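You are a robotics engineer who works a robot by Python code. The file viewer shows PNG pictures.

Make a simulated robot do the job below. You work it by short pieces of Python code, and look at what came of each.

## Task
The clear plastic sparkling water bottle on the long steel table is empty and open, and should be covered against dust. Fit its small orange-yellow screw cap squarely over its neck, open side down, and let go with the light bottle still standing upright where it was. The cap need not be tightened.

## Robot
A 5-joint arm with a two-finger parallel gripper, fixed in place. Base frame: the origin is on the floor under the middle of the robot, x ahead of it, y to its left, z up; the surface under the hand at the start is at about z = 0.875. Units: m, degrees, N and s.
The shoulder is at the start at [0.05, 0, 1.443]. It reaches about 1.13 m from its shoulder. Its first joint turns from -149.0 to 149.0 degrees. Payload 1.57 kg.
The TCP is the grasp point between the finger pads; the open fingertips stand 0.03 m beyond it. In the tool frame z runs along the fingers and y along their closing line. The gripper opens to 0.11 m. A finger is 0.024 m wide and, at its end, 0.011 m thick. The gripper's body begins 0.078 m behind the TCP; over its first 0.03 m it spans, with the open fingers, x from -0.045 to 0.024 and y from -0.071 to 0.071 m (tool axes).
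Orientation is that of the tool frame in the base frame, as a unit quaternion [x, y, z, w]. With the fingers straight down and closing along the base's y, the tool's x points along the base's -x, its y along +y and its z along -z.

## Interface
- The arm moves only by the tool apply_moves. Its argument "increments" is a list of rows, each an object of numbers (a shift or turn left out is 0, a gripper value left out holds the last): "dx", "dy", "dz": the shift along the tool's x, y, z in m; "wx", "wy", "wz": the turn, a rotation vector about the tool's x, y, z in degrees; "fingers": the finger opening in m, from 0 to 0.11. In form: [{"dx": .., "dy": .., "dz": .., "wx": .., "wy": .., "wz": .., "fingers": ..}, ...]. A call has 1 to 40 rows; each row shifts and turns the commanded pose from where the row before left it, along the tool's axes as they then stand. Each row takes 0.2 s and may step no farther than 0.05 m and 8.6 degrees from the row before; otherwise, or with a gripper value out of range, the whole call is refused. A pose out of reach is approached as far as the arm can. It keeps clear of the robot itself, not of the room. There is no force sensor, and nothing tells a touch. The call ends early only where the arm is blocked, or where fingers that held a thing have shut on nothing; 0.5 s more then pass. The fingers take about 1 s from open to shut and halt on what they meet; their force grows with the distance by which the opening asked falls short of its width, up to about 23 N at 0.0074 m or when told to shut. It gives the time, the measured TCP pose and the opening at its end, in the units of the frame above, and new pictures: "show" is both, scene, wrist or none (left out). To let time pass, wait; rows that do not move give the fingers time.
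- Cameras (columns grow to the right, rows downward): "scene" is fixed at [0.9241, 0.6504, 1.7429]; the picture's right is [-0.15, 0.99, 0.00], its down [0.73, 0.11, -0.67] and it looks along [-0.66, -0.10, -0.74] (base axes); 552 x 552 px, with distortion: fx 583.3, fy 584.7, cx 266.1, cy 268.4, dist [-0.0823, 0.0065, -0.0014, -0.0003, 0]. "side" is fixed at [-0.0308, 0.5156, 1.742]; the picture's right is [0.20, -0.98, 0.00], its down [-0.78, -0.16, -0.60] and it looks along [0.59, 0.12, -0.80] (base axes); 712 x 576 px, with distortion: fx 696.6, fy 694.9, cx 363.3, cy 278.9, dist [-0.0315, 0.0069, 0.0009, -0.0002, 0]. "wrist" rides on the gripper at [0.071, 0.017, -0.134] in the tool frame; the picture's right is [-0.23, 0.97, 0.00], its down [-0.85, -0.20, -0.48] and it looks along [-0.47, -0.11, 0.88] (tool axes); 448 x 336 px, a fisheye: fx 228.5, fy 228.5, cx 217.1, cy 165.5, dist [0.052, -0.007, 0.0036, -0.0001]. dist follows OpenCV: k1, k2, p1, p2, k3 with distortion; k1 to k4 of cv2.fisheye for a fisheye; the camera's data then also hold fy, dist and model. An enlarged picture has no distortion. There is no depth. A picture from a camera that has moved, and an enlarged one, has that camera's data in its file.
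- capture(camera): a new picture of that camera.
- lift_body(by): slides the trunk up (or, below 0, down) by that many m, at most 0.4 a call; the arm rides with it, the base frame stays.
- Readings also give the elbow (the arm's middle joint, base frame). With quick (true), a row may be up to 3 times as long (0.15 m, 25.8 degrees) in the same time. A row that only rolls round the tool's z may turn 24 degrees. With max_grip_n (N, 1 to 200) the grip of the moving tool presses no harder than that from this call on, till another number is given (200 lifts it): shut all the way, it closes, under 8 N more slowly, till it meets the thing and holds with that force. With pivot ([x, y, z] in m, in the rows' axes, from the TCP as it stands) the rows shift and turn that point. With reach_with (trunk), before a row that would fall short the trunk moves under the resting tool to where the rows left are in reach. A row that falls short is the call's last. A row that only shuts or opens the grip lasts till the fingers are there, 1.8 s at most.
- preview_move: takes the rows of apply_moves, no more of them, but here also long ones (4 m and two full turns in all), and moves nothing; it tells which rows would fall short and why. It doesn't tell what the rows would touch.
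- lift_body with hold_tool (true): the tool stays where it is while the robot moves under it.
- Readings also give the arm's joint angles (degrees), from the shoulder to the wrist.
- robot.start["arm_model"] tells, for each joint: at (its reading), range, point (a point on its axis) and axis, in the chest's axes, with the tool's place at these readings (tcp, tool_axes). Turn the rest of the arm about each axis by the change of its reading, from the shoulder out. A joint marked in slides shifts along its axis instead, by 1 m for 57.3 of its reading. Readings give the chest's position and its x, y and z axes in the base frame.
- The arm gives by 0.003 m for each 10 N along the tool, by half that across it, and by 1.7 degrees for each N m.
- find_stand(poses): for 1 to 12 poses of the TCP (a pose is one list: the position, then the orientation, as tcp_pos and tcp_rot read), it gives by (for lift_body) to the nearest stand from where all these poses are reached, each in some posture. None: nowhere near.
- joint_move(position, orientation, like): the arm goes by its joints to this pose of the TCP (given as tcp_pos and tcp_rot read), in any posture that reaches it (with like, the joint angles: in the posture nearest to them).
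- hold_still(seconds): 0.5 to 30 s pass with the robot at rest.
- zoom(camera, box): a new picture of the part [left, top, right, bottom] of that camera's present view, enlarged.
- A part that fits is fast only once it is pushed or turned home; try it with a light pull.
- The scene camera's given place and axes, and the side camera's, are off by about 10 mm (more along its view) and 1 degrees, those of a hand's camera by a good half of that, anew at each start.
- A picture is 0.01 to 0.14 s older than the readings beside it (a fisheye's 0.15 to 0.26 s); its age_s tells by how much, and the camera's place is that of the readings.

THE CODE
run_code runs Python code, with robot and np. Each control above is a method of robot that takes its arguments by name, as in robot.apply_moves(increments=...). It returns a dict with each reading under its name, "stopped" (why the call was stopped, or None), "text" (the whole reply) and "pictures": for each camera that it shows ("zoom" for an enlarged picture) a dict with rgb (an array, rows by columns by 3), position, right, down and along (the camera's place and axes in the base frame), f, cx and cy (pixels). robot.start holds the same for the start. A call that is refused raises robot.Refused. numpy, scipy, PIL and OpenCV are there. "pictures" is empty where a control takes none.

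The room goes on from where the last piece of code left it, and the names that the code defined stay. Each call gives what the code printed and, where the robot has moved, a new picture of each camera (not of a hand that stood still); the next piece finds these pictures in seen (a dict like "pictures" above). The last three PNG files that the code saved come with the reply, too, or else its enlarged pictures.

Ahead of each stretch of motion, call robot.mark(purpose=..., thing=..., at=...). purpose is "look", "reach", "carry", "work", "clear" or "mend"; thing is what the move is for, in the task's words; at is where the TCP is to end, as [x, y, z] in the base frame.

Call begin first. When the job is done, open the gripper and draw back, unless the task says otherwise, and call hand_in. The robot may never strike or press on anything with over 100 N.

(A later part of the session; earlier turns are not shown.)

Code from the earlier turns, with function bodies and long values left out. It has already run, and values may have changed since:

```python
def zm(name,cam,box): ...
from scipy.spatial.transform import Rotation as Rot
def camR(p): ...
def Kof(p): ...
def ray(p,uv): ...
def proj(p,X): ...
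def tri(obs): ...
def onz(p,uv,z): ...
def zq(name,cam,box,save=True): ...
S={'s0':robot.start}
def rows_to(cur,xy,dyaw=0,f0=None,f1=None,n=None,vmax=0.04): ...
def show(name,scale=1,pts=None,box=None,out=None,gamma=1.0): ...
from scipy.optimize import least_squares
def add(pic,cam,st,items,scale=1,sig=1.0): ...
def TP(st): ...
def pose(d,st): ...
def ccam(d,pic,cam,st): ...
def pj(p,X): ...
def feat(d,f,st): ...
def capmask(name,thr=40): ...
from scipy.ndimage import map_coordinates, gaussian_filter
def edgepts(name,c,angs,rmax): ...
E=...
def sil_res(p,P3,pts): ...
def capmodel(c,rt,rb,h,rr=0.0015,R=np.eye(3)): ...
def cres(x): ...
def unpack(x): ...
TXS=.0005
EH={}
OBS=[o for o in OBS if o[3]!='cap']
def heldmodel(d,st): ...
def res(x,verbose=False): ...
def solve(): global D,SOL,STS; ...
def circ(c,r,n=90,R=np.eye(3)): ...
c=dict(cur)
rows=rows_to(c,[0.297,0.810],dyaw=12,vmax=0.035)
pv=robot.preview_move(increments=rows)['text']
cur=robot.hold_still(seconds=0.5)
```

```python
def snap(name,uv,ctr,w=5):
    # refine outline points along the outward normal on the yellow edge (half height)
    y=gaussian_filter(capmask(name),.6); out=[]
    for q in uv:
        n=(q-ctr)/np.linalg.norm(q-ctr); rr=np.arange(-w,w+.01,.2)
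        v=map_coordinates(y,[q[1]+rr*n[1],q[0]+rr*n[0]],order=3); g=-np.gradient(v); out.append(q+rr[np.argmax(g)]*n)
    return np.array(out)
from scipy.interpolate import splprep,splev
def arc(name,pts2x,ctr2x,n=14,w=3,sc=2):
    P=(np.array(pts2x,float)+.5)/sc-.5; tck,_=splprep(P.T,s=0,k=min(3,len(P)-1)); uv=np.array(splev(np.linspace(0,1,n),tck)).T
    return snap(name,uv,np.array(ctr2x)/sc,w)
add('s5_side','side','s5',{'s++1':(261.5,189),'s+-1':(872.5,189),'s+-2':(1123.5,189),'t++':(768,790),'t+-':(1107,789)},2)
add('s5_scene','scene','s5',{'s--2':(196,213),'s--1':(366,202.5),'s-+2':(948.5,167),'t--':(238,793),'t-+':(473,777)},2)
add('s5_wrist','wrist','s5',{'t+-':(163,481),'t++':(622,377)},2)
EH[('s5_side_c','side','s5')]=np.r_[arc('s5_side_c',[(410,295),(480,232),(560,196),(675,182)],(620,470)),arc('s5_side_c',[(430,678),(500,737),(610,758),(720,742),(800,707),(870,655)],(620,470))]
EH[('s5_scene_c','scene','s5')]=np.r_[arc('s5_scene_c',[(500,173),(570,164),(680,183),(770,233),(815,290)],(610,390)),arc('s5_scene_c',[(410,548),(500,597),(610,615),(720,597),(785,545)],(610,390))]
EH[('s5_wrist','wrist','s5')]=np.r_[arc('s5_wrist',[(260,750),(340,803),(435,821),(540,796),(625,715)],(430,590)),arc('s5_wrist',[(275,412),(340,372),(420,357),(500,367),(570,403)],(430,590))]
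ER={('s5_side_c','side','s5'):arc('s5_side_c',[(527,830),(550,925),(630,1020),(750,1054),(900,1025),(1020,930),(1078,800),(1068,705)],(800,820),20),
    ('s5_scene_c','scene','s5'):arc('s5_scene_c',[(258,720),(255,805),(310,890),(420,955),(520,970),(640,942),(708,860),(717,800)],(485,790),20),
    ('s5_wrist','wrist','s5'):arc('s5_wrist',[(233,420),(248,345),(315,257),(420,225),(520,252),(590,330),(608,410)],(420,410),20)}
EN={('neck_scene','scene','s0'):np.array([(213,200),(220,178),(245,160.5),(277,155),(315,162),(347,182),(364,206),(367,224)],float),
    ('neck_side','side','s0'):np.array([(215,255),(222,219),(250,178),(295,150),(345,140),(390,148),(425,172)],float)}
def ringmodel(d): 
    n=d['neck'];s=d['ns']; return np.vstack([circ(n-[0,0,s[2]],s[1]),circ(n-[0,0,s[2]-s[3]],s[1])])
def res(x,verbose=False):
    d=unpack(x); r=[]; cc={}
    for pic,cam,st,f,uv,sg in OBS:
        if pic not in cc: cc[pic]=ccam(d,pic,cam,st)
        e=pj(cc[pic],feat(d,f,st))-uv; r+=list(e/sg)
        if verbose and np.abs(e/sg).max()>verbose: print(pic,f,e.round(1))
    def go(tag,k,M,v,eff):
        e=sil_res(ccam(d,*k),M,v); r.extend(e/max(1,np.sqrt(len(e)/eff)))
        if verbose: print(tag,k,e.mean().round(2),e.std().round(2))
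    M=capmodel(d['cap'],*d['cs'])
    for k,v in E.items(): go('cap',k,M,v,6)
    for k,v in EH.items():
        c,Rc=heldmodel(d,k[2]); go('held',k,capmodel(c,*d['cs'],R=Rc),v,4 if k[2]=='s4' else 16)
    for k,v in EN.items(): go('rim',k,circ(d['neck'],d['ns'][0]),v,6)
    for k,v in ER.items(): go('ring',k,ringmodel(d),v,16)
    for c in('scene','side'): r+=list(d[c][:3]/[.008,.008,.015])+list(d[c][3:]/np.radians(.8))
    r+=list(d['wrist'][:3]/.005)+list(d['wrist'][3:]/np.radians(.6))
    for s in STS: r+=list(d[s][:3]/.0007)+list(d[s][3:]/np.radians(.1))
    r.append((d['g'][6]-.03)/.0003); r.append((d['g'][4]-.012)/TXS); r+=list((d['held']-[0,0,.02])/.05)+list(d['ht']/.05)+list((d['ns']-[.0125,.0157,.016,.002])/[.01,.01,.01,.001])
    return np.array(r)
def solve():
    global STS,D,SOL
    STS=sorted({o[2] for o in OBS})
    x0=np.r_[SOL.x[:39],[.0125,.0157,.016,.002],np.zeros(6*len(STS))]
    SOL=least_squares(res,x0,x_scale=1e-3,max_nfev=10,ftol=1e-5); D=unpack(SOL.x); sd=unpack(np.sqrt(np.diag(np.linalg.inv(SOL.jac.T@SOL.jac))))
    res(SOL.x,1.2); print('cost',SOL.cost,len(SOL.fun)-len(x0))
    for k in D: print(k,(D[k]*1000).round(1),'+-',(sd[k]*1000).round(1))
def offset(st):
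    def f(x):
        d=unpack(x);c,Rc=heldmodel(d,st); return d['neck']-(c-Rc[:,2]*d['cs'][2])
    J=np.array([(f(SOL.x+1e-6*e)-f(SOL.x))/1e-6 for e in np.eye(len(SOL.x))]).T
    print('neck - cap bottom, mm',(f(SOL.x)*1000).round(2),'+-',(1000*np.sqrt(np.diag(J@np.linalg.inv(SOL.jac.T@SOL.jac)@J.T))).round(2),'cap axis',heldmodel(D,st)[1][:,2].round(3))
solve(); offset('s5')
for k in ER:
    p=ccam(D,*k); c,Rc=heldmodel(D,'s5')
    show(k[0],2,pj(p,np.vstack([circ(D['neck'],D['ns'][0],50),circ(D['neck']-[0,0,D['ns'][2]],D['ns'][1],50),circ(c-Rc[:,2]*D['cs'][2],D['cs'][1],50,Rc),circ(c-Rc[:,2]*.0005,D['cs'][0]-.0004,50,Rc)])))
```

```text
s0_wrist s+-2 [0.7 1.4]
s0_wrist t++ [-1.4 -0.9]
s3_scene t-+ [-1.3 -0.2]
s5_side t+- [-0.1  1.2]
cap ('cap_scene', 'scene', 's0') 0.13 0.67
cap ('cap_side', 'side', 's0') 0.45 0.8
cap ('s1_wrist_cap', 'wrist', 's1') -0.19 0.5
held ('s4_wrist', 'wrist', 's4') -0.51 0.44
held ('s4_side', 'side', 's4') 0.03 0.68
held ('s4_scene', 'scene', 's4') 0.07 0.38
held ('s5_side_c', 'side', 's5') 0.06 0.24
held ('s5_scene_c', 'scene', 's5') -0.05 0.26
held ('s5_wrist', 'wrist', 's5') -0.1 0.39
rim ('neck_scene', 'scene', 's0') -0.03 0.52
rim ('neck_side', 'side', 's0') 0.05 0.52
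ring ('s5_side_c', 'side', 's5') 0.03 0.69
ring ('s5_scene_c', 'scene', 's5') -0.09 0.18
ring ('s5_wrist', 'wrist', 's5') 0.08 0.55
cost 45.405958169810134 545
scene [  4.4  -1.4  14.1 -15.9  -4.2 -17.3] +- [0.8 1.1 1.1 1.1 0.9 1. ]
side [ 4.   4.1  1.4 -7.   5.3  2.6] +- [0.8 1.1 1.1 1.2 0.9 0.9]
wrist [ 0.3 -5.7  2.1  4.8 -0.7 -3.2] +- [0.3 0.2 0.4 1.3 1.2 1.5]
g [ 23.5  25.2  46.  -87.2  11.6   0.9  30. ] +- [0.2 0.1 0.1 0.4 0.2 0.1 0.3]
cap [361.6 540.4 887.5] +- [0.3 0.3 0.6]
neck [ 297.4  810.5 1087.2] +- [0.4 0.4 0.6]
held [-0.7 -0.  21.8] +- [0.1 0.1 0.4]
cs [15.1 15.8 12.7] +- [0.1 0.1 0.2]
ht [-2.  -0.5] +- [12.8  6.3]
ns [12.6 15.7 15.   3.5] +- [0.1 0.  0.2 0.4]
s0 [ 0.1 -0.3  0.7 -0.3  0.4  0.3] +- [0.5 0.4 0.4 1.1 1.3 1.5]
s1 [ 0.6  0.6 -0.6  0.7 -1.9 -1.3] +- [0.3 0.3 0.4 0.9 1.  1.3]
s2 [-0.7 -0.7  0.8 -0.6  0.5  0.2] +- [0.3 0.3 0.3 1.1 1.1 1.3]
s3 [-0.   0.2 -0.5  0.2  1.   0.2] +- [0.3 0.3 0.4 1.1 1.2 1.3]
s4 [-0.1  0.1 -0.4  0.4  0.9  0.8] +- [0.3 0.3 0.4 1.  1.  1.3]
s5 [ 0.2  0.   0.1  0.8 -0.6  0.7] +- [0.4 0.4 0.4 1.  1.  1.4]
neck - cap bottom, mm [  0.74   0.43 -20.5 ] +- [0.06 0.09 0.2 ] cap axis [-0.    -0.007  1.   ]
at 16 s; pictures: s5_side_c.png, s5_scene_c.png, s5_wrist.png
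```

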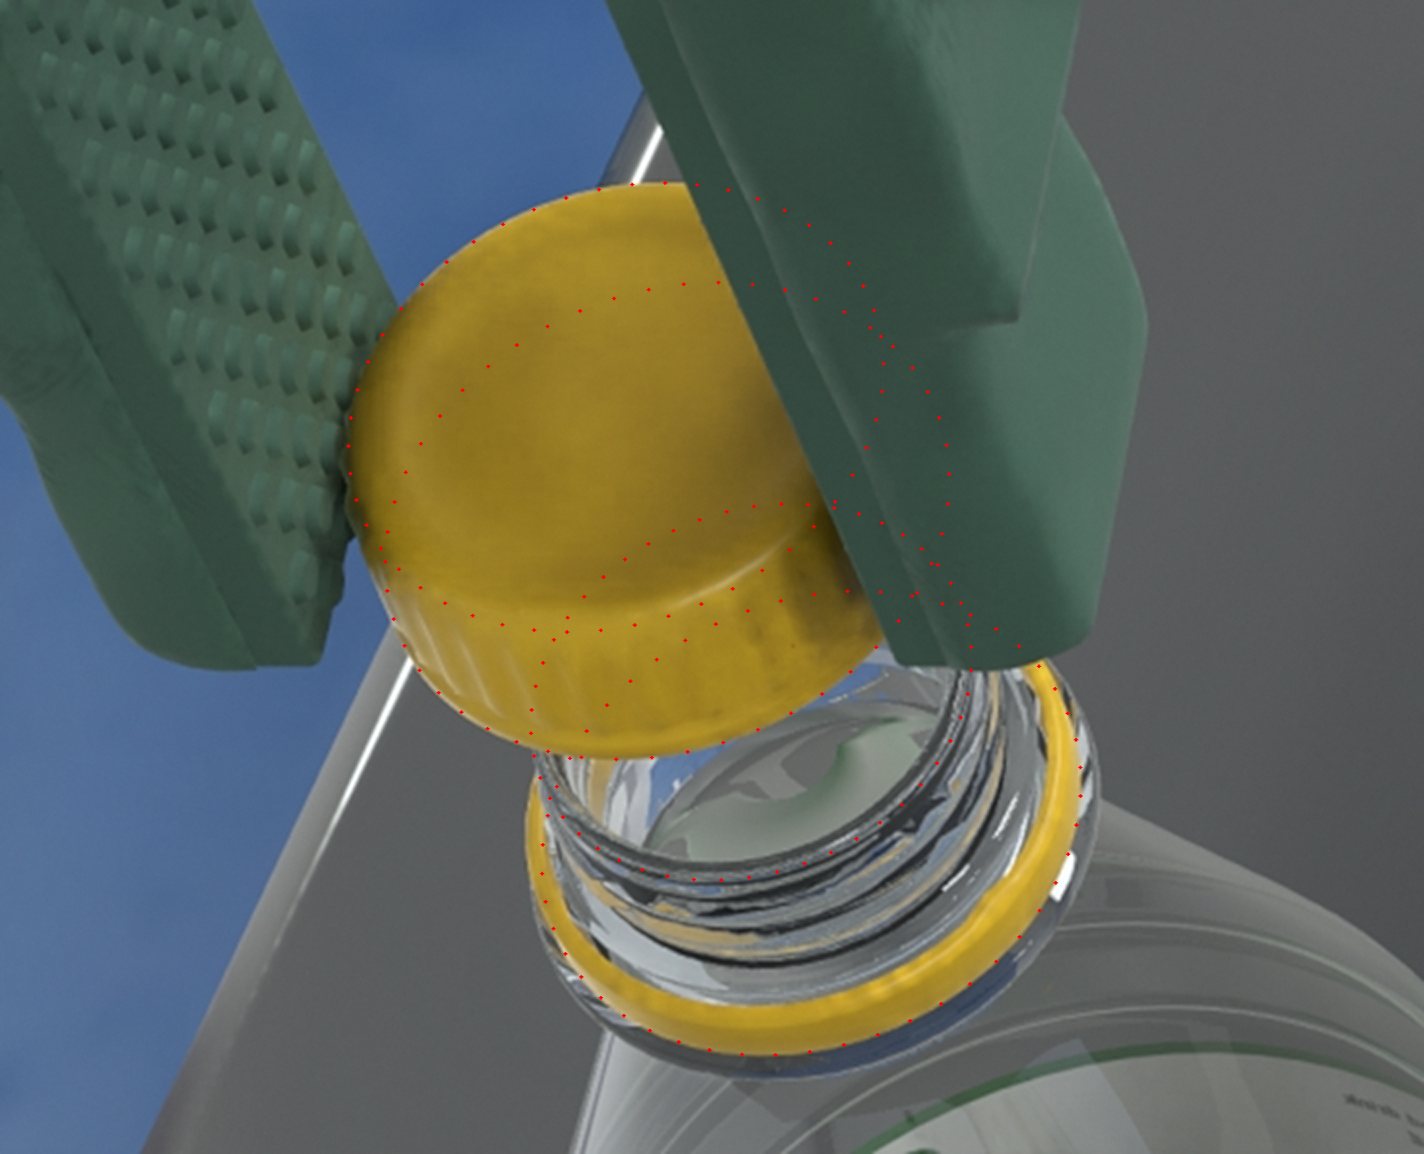

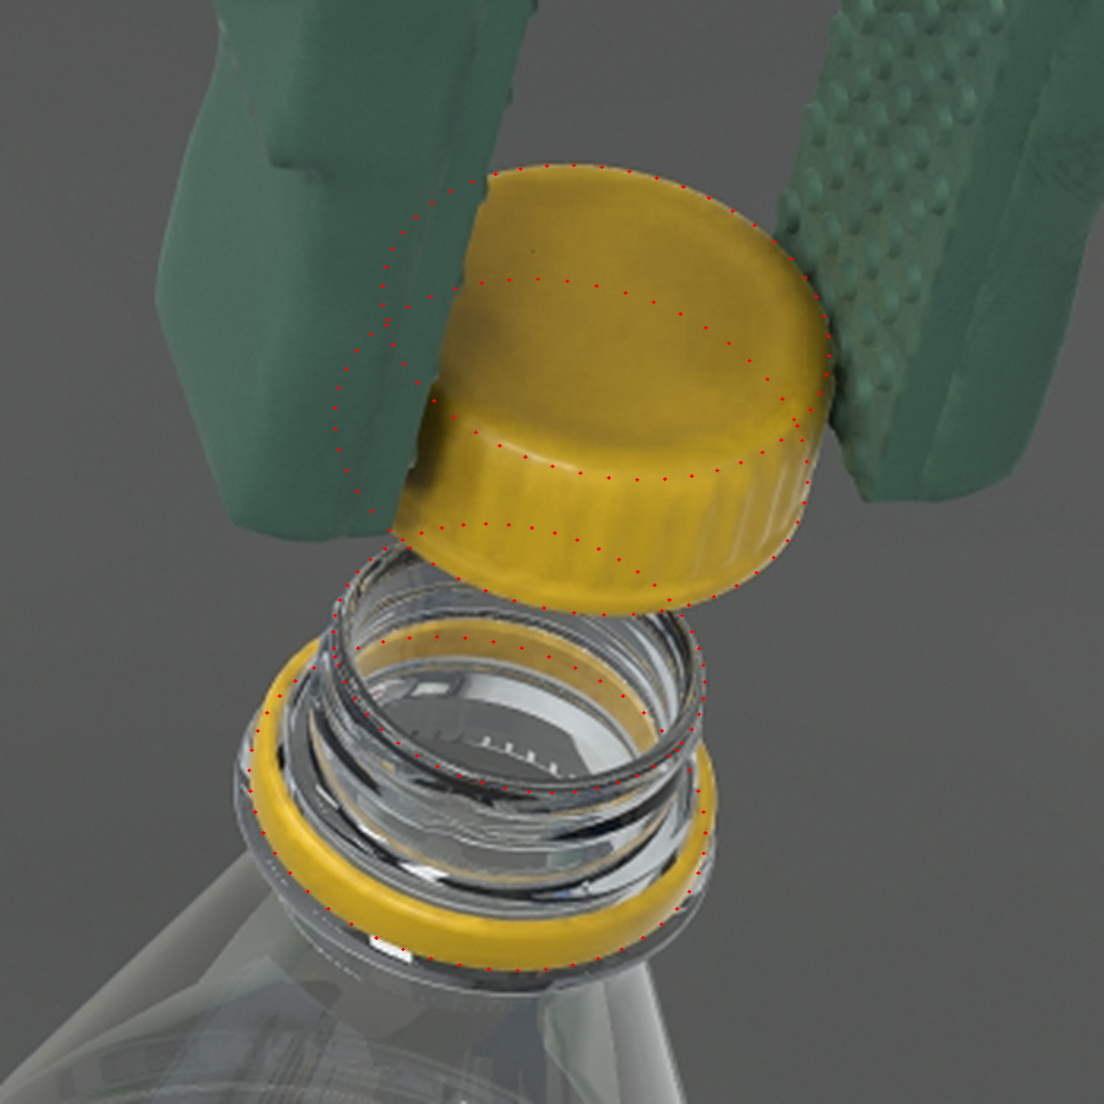

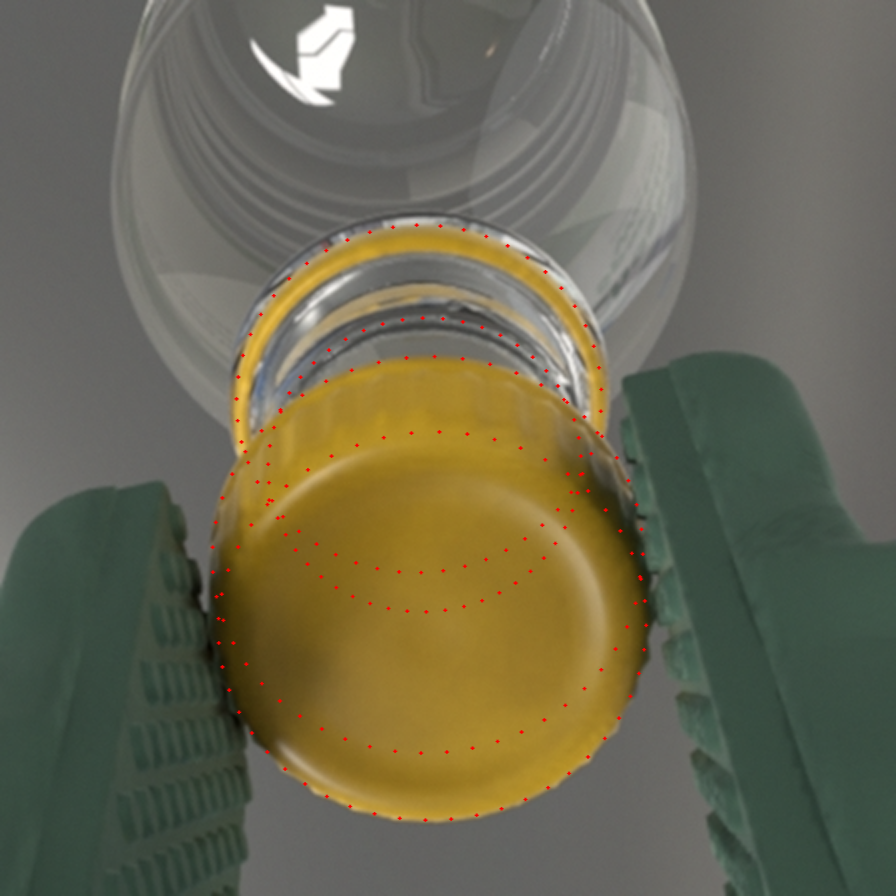

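```python
robot.mark(purpose='carry',thing='orange-yellow screw cap',at=[0.2966,0.8101,1.1105])
rows=rows_to(cur,np.array(cur['tcp_pos'][:2])+[0.00074,0.00043],n=1)
cur=robot.apply_moves(increments=rows); print(cur['text'],cur['stopped'])
cur=robot.lift_body(by=-0.018); print(cur['text'],cur['stopped'])
cur=robot.hold_still(seconds=0.5); S['s6']=cur; print(cur['tcp_pos'])
def shots(st):
    zq(st+'_wrist','wrist',[185,95,265,175],False);zq(st+'_side_c','side',[118,325,194,386],False);zq(st+'_scene_c','scene',[404,243,454,293],False)
    for n in('_wrist','_side_c','_scene_c'): show(st+n,2)
shots('s6')
```

```text
time_s: 16.9
tcp_pos: [0.2973, 0.8094, 1.1427]
tcp_rot: [-0.104, 0.995, 0.002, 0.0]
finger_gap: 0.0307
joint angles: [-73.0, 0.0, 0.0, 18.6, 0.0, -89.8, 61.0]
elbow: [0.267, 0.7125, 1.3797]
joints allow a turn about the tool's z of: [110.0, -230.0]
trunk travel left (down, up): [-0.875, 0.095]
chest position: [-0.0006, -0.0002, 1.3806]
chest axes: [[1.0, -0.0001, 0.0002], [0.0001, 1.0, -0.0001], [-0.0002, 0.0001, 1.0]] None
time_s: 17.7
tcp_pos: [0.296, 0.8098, 1.1229]
tcp_rot: [-0.104, 0.995, 0.002, 0.0]
finger_gap: 0.0307
joint angles: [-73.1, 0.0, 0.0, 18.6, 0.0, -89.8, 61.0]
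elbow: [0.2662, 0.7131, 1.3653]
trunk travel left (down, up): [-0.857, 0.113]
chest position: [-0.0005, -0.0007, 1.3627]
chest axes: [[1.0, -0.0001, 0.0002], [0.0001, 1.0, -0.0001], [-0.0002, 0.0001, 1.0]] None
[0.2961, 0.8098, 1.1232]
at 18 s; pictures: scene, wrist, side, s6_wrist.png, s6_side_c.png, s6_scene_c.png
```

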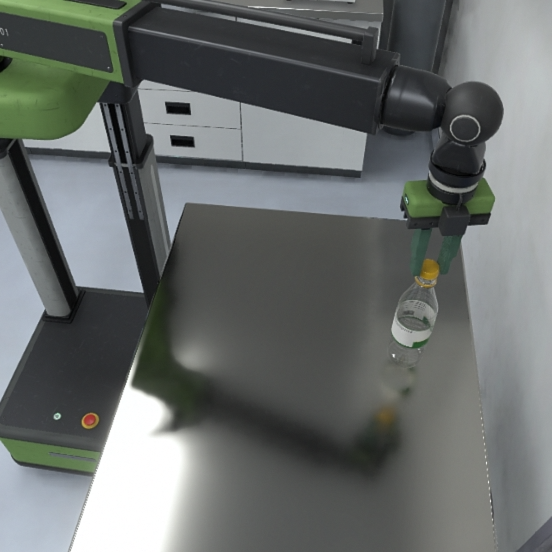

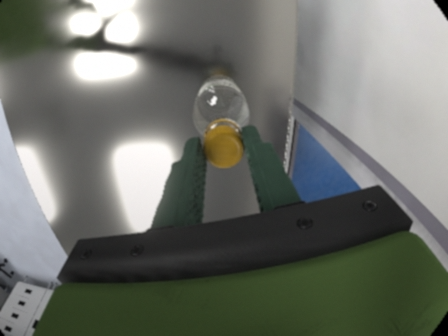

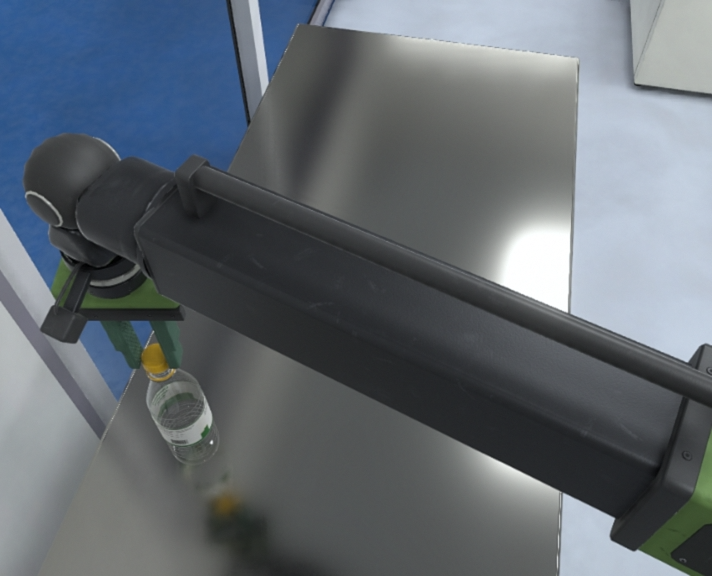

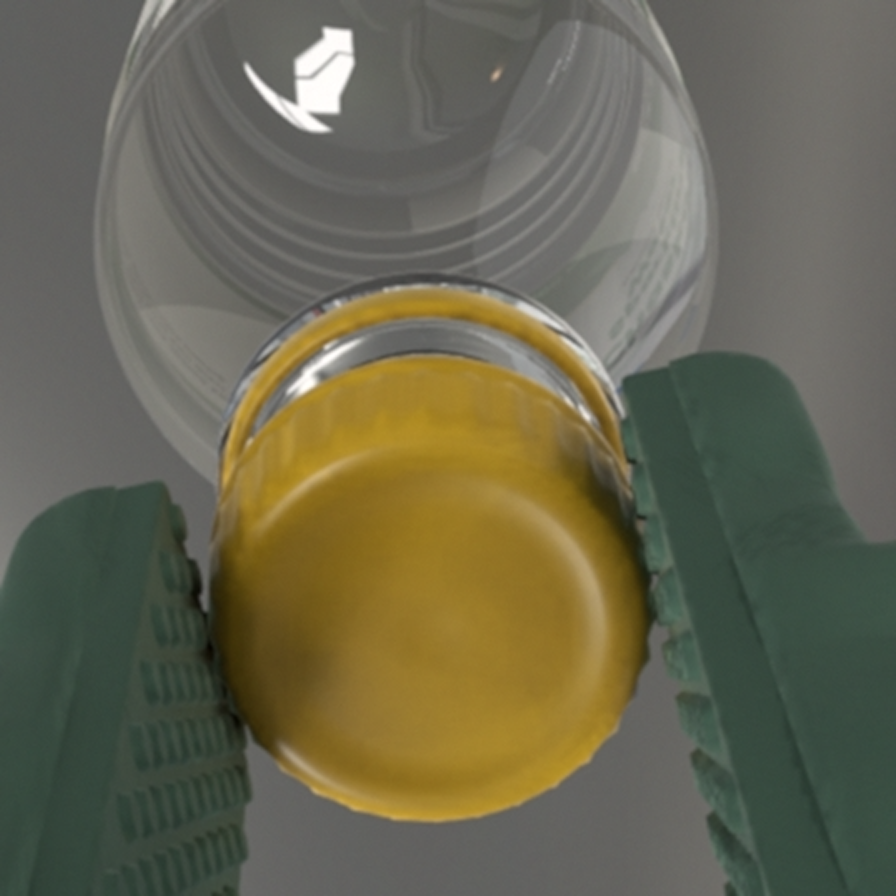

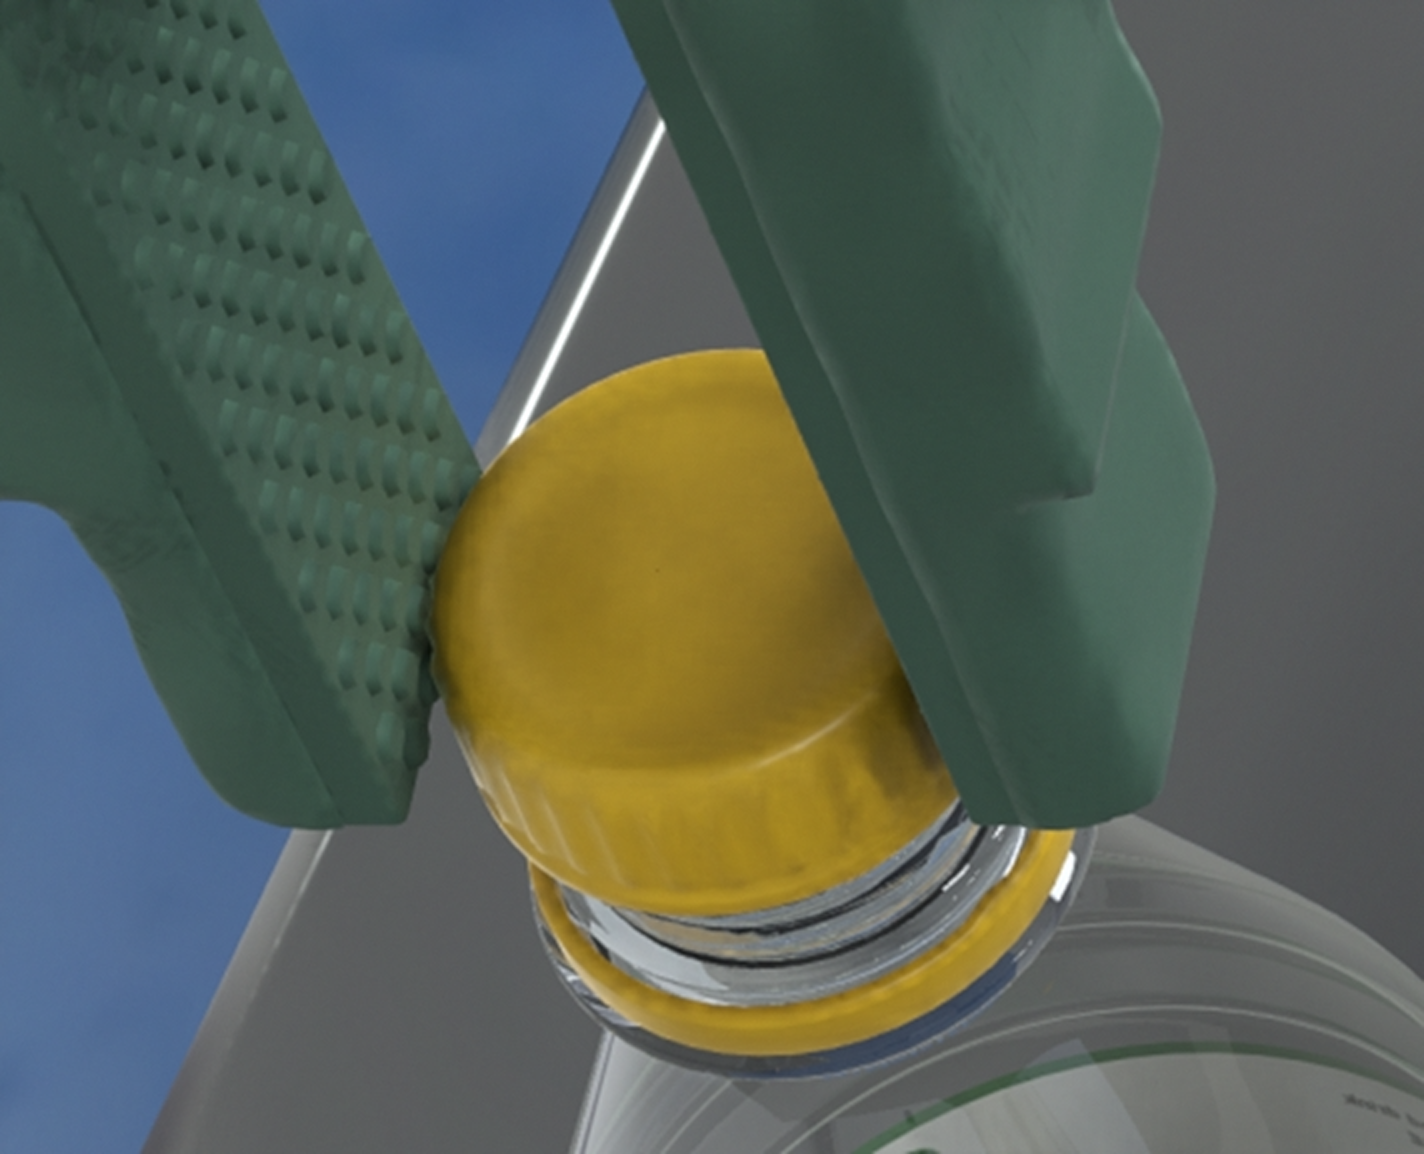

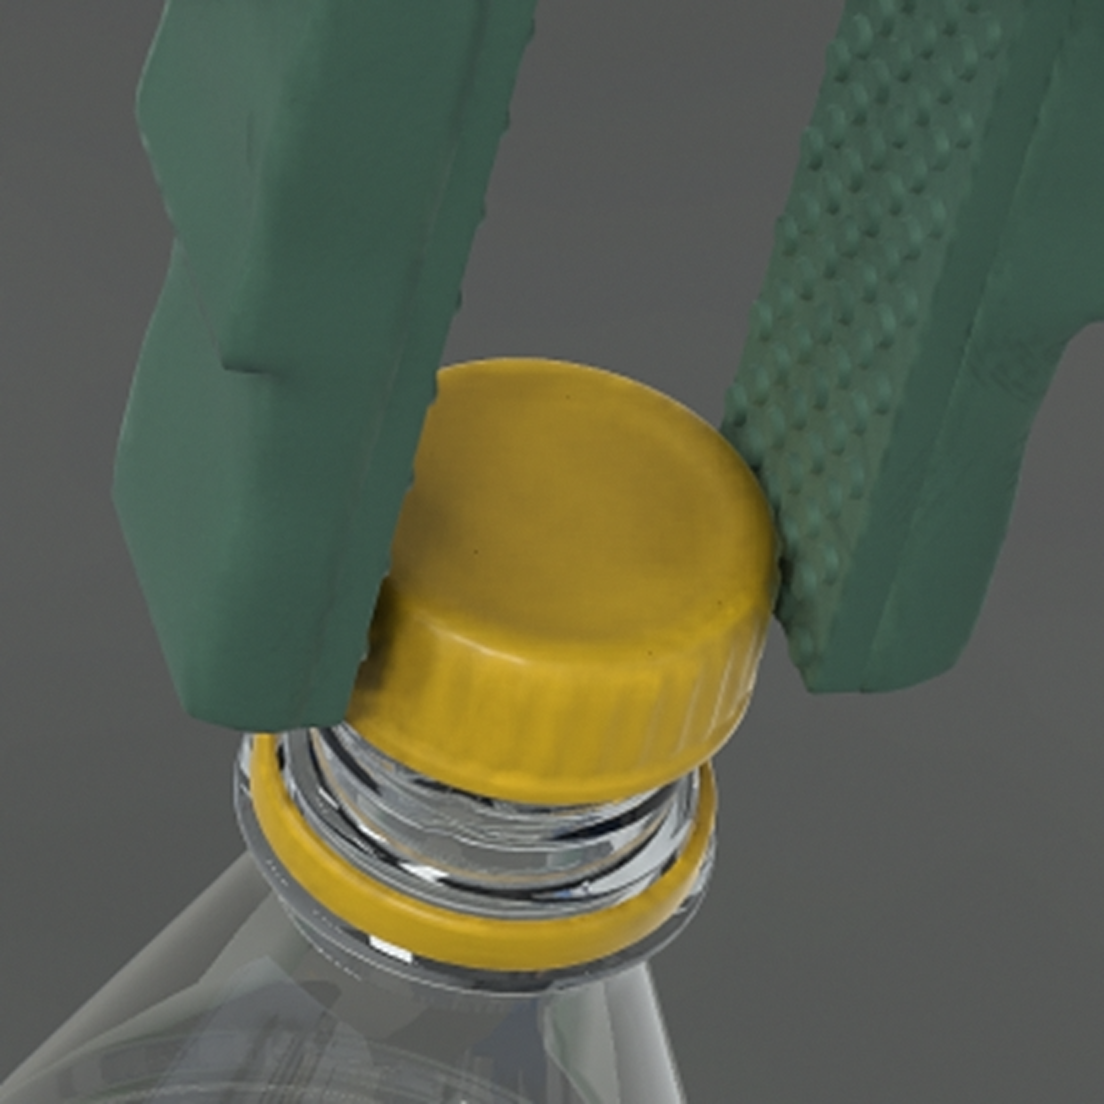

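```python
def fitcap(obs,tilt=False,x0=None):
    Rc0=heldmodel(D,'s5')[1]
    def f(x):
        Rc=Rot.from_rotvec([x[3],x[4],0]).as_matrix() if tilt else Rc0
        b=D['neck']+x[:3]
        return np.concatenate([sil_res(ccam(D,k,cam,'s5'),capmodel(b+Rc[:,2]*D['cs'][2],*D['cs'],R=Rc),v) for (k,cam),v in obs.items()]+[x[3:]*1.])
    s=least_squares(f,np.zeros(5),x_scale=1e-3,loss='soft_l1'); print('cap bottom - rim (mm)',(s.x[:3]*1000).round(2),'tilt',np.degrees(s.x[3:]).round(1),'rms',s.fun.std().round(2)); return s.x
o={('s6_side_c','side'):np.r_[arc('s6_side_c',[(490,463),(560,402),(650,360),(750,348)],(700,630)),arc('s6_side_c',[(580,893),(640,911),(700,916),(800,898),(880,861),(945,810)],(700,630))],
   ('s6_scene_c','scene'):np.r_[arc('s6_scene_c',[(450,366),(520,358),(620,375),(715,425),(760,480)],(560,580)),arc('s6_scene_c',[(360,733),(450,785),(560,804),(660,788),(735,735)],(560,580))]}
fitcap(o);fitcap(o,True)
```

```text
cap bottom - rim (mm) [-0.27 -0.24  1.96] tilt [0. 0.] rms 0.24
cap bottom - rim (mm) [-0.27 -0.24  1.96] tilt [ 0.4 -0. ] rms 0.24
at 18 s; pictures: none, as the robot has not moved
```

```python
robot.mark(purpose='carry',thing='orange-yellow screw cap',at=[0.2963,0.8099,1.111])
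cur=robot.lift_body(by=-0.0105); print(cur['text'],cur['stopped'])
cur=robot.hold_still(seconds=0.5); S['s7']=cur; print(cur['tcp_pos'])
shots('s7')
```

```text
time_s: 19.2
tcp_pos: [0.2974, 0.8099, 1.1148]
tcp_rot: [-0.104, 0.995, 0.003, 0.001]
finger_gap: 0.0308
joint angles: [-73.0, 0.0, 0.0, 18.6, 0.0, -89.7, 61.0]
elbow: [0.2685, 0.7131, 1.3507]
trunk travel left (down, up): [-0.846, 0.124]
chest position: [-0.0007, 0.0, 1.3515]
chest axes: [[1.0, -0.0001, 0.0005], [0.0001, 1.0, 0.0006], [-0.0005, -0.0006, 1.0]] None
[0.2973, 0.8097, 1.1148]
at 20 s; pictures: scene, wrist, side, s7_wrist.png, s7_side_c.png, s7_scene_c.png
```

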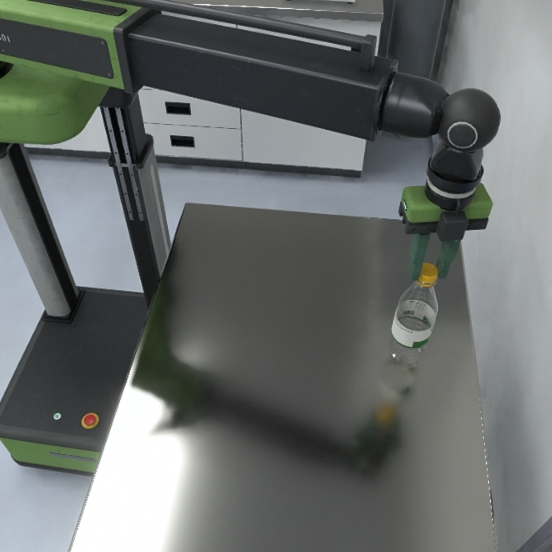

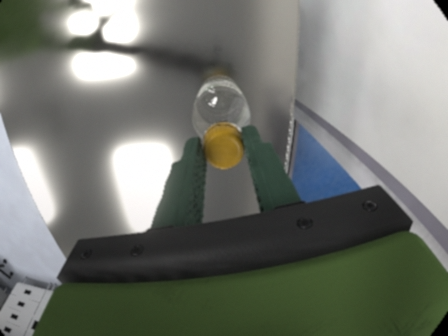

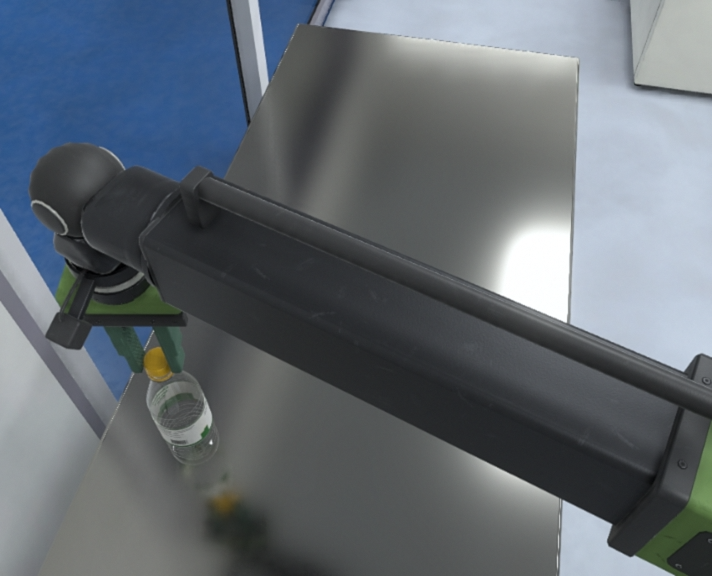

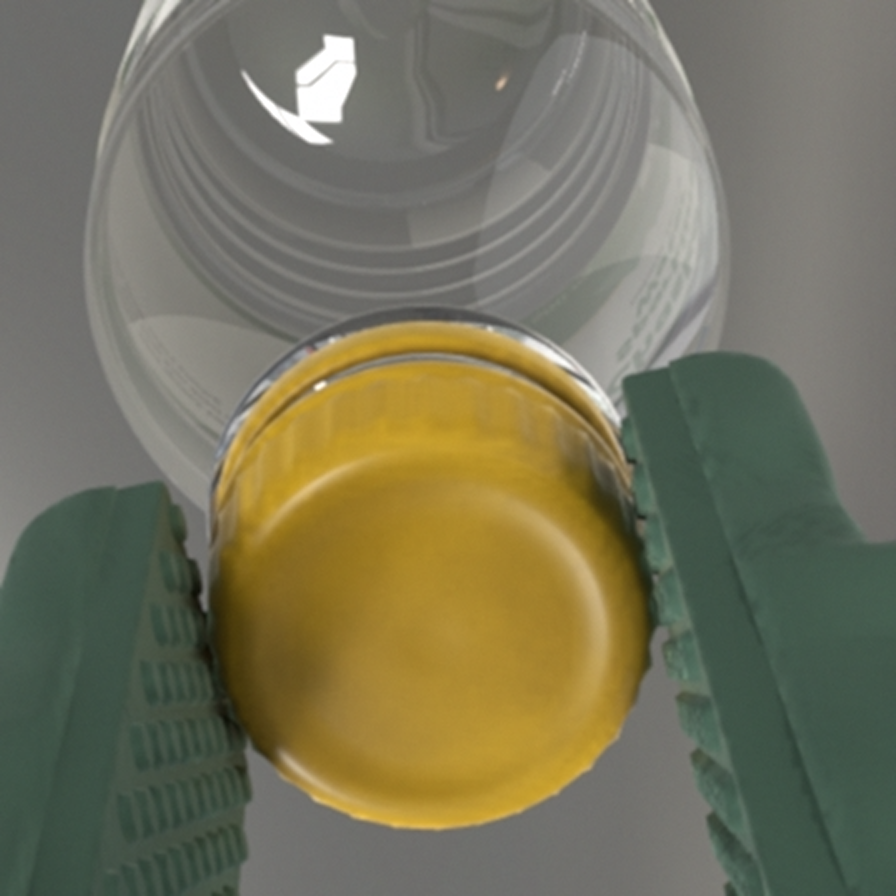

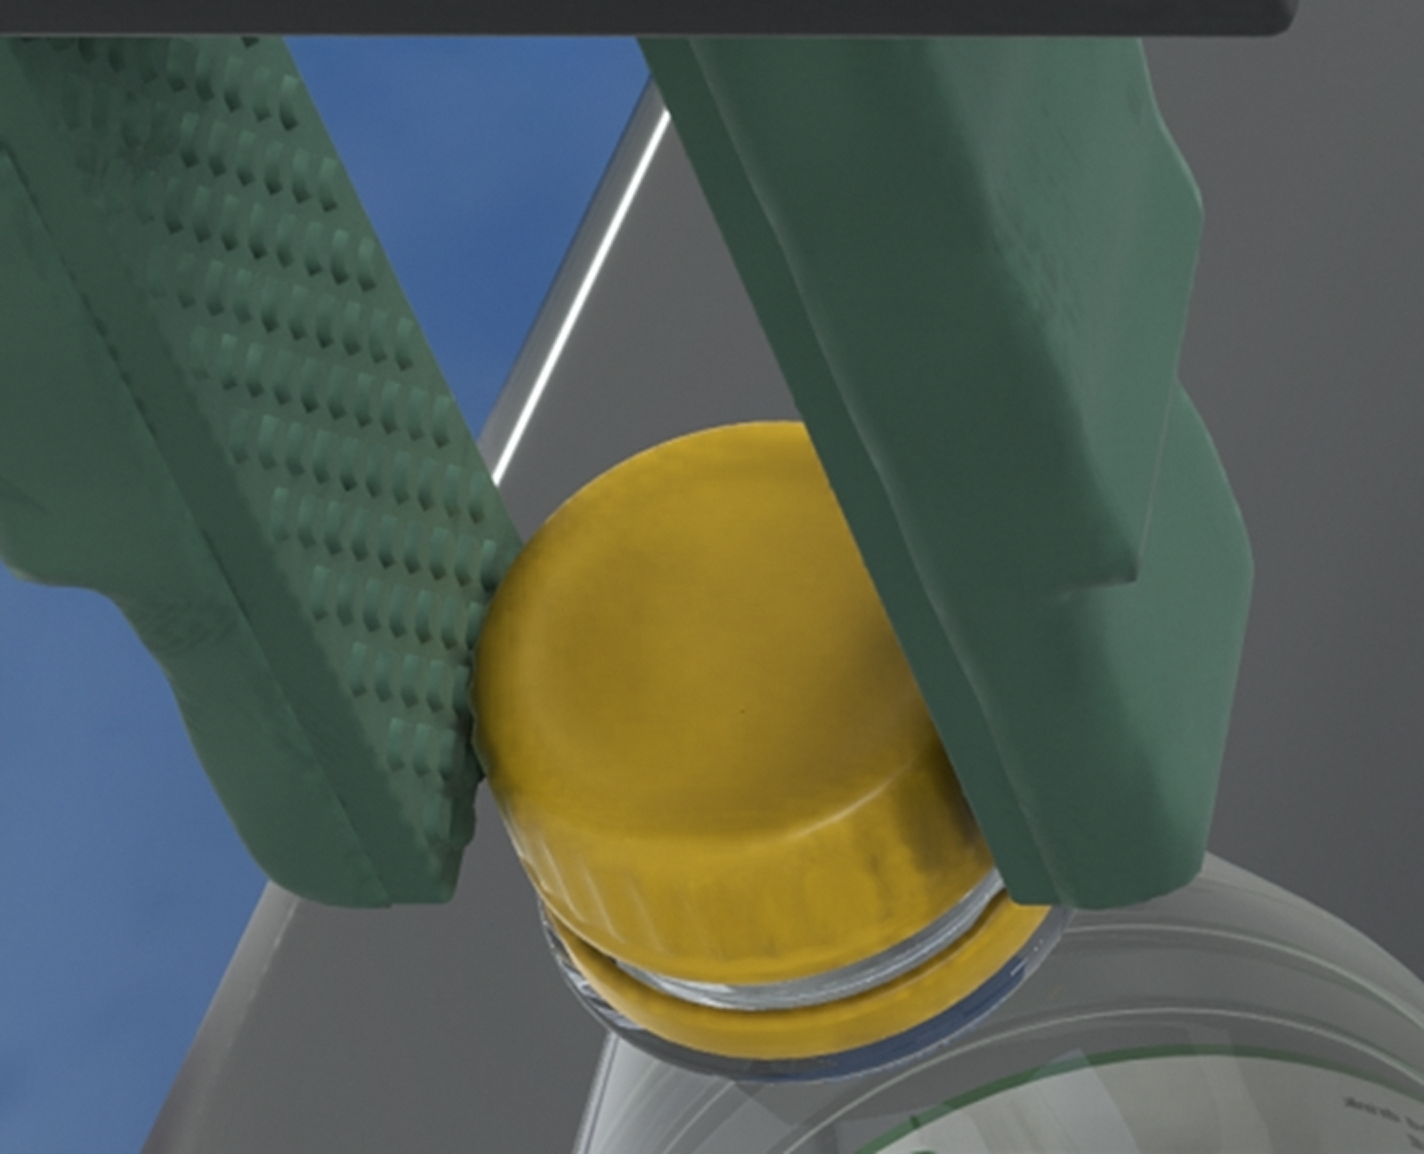

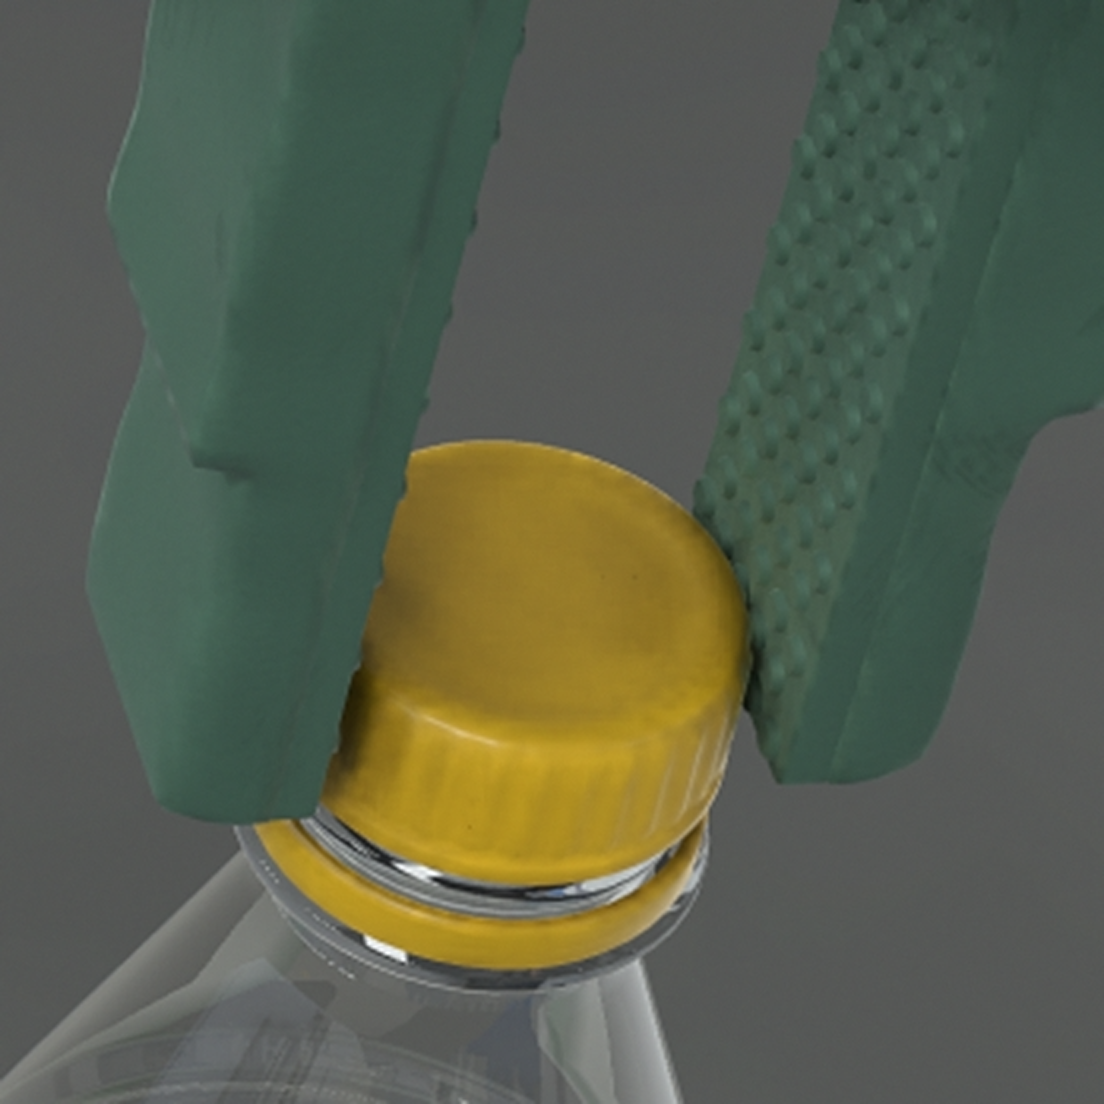

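```python
o={('s7_side_c','side'):np.r_[arc('s7_side_c',[(530,535),(600,474),(690,433),(790,420)],(740,700)),arc('s7_side_c',[(635,968),(690,982),(740,985),(830,969),(920,929),(985,879)],(740,700))],
   ('s7_scene_c','scene'):np.r_[arc('s7_scene_c',[(422,449),(495,439),(595,456),(685,504),(732,560)],(535,660)),arc('s7_scene_c',[(335,812),(425,864),(535,884),(600,878),(660,857)],(535,660))]}
fitcap(o);fitcap(o,True)
orr={('s7_side_c','side'):arc('s7_side_c',[(590,978),(640,1024),(755,1058),(900,1030),(1020,938)],(800,820),20),
     ('s7_scene_c','scene'):arc('s7_scene_c',[(262,838),(305,890),(415,954),(515,969),(635,940),(680,903)],(485,790),20)}
def fitring(orr):
    s=least_squares(lambda x:np.concatenate([sil_res(ccam(D,k,c,'s5'),ringmodel(D)+x,v) for (k,c),v in orr.items()]),np.zeros(3),x_scale=1e-3,loss='soft_l1');print('ring shift mm',(s.x*1000).round(2),s.fun.std())
fitring(orr)
```

```text
cap bottom - rim (mm) [-0.1  -0.48 -6.17] tilt [0. 0.] rms 0.17
cap bottom - rim (mm) [-0.1  -0.48 -6.17] tilt [ 0.3 -0. ] rms 0.17
ring shift mm [-0.14 -0.46 -0.08] 0.15122916245400522
at 20 s; pictures: none, as the robot has not moved
```

```python
robot.mark(purpose='clear',thing='orange-yellow screw cap',at=[0.2965,0.8098,1.213])
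cur=robot.apply_moves(increments=[{'fingers':0.065}]); print(cur['text'],cur['stopped']); S['s8']=cur
shots('s8')
```

```text
time_s: 20.3
tcp_pos: [0.297, 0.8088, 1.1144]
tcp_rot: [-0.105, 0.994, -0.001, 0.002]
finger_gap: 0.0647
joint angles: [-73.1, 0.0, 0.0, 18.7, -0.2, -90.0, 61.1]
elbow: [0.2676, 0.7141, 1.3542]
joints allow a turn about the tool's z of: [110.0, -230.0]
trunk travel left (down, up): [-0.846, 0.124]
chest position: [-0.0005, 0.0005, 1.3512]
chest axes: [[1.0, -0.0001, 0.0003], [0.0001, 1.0, 0.0003], [-0.0003, -0.0003, 1.0]] None
at 20 s; pictures: scene, wrist, side, s8_wrist.png, s8_side_c.png, s8_scene_c.png
```

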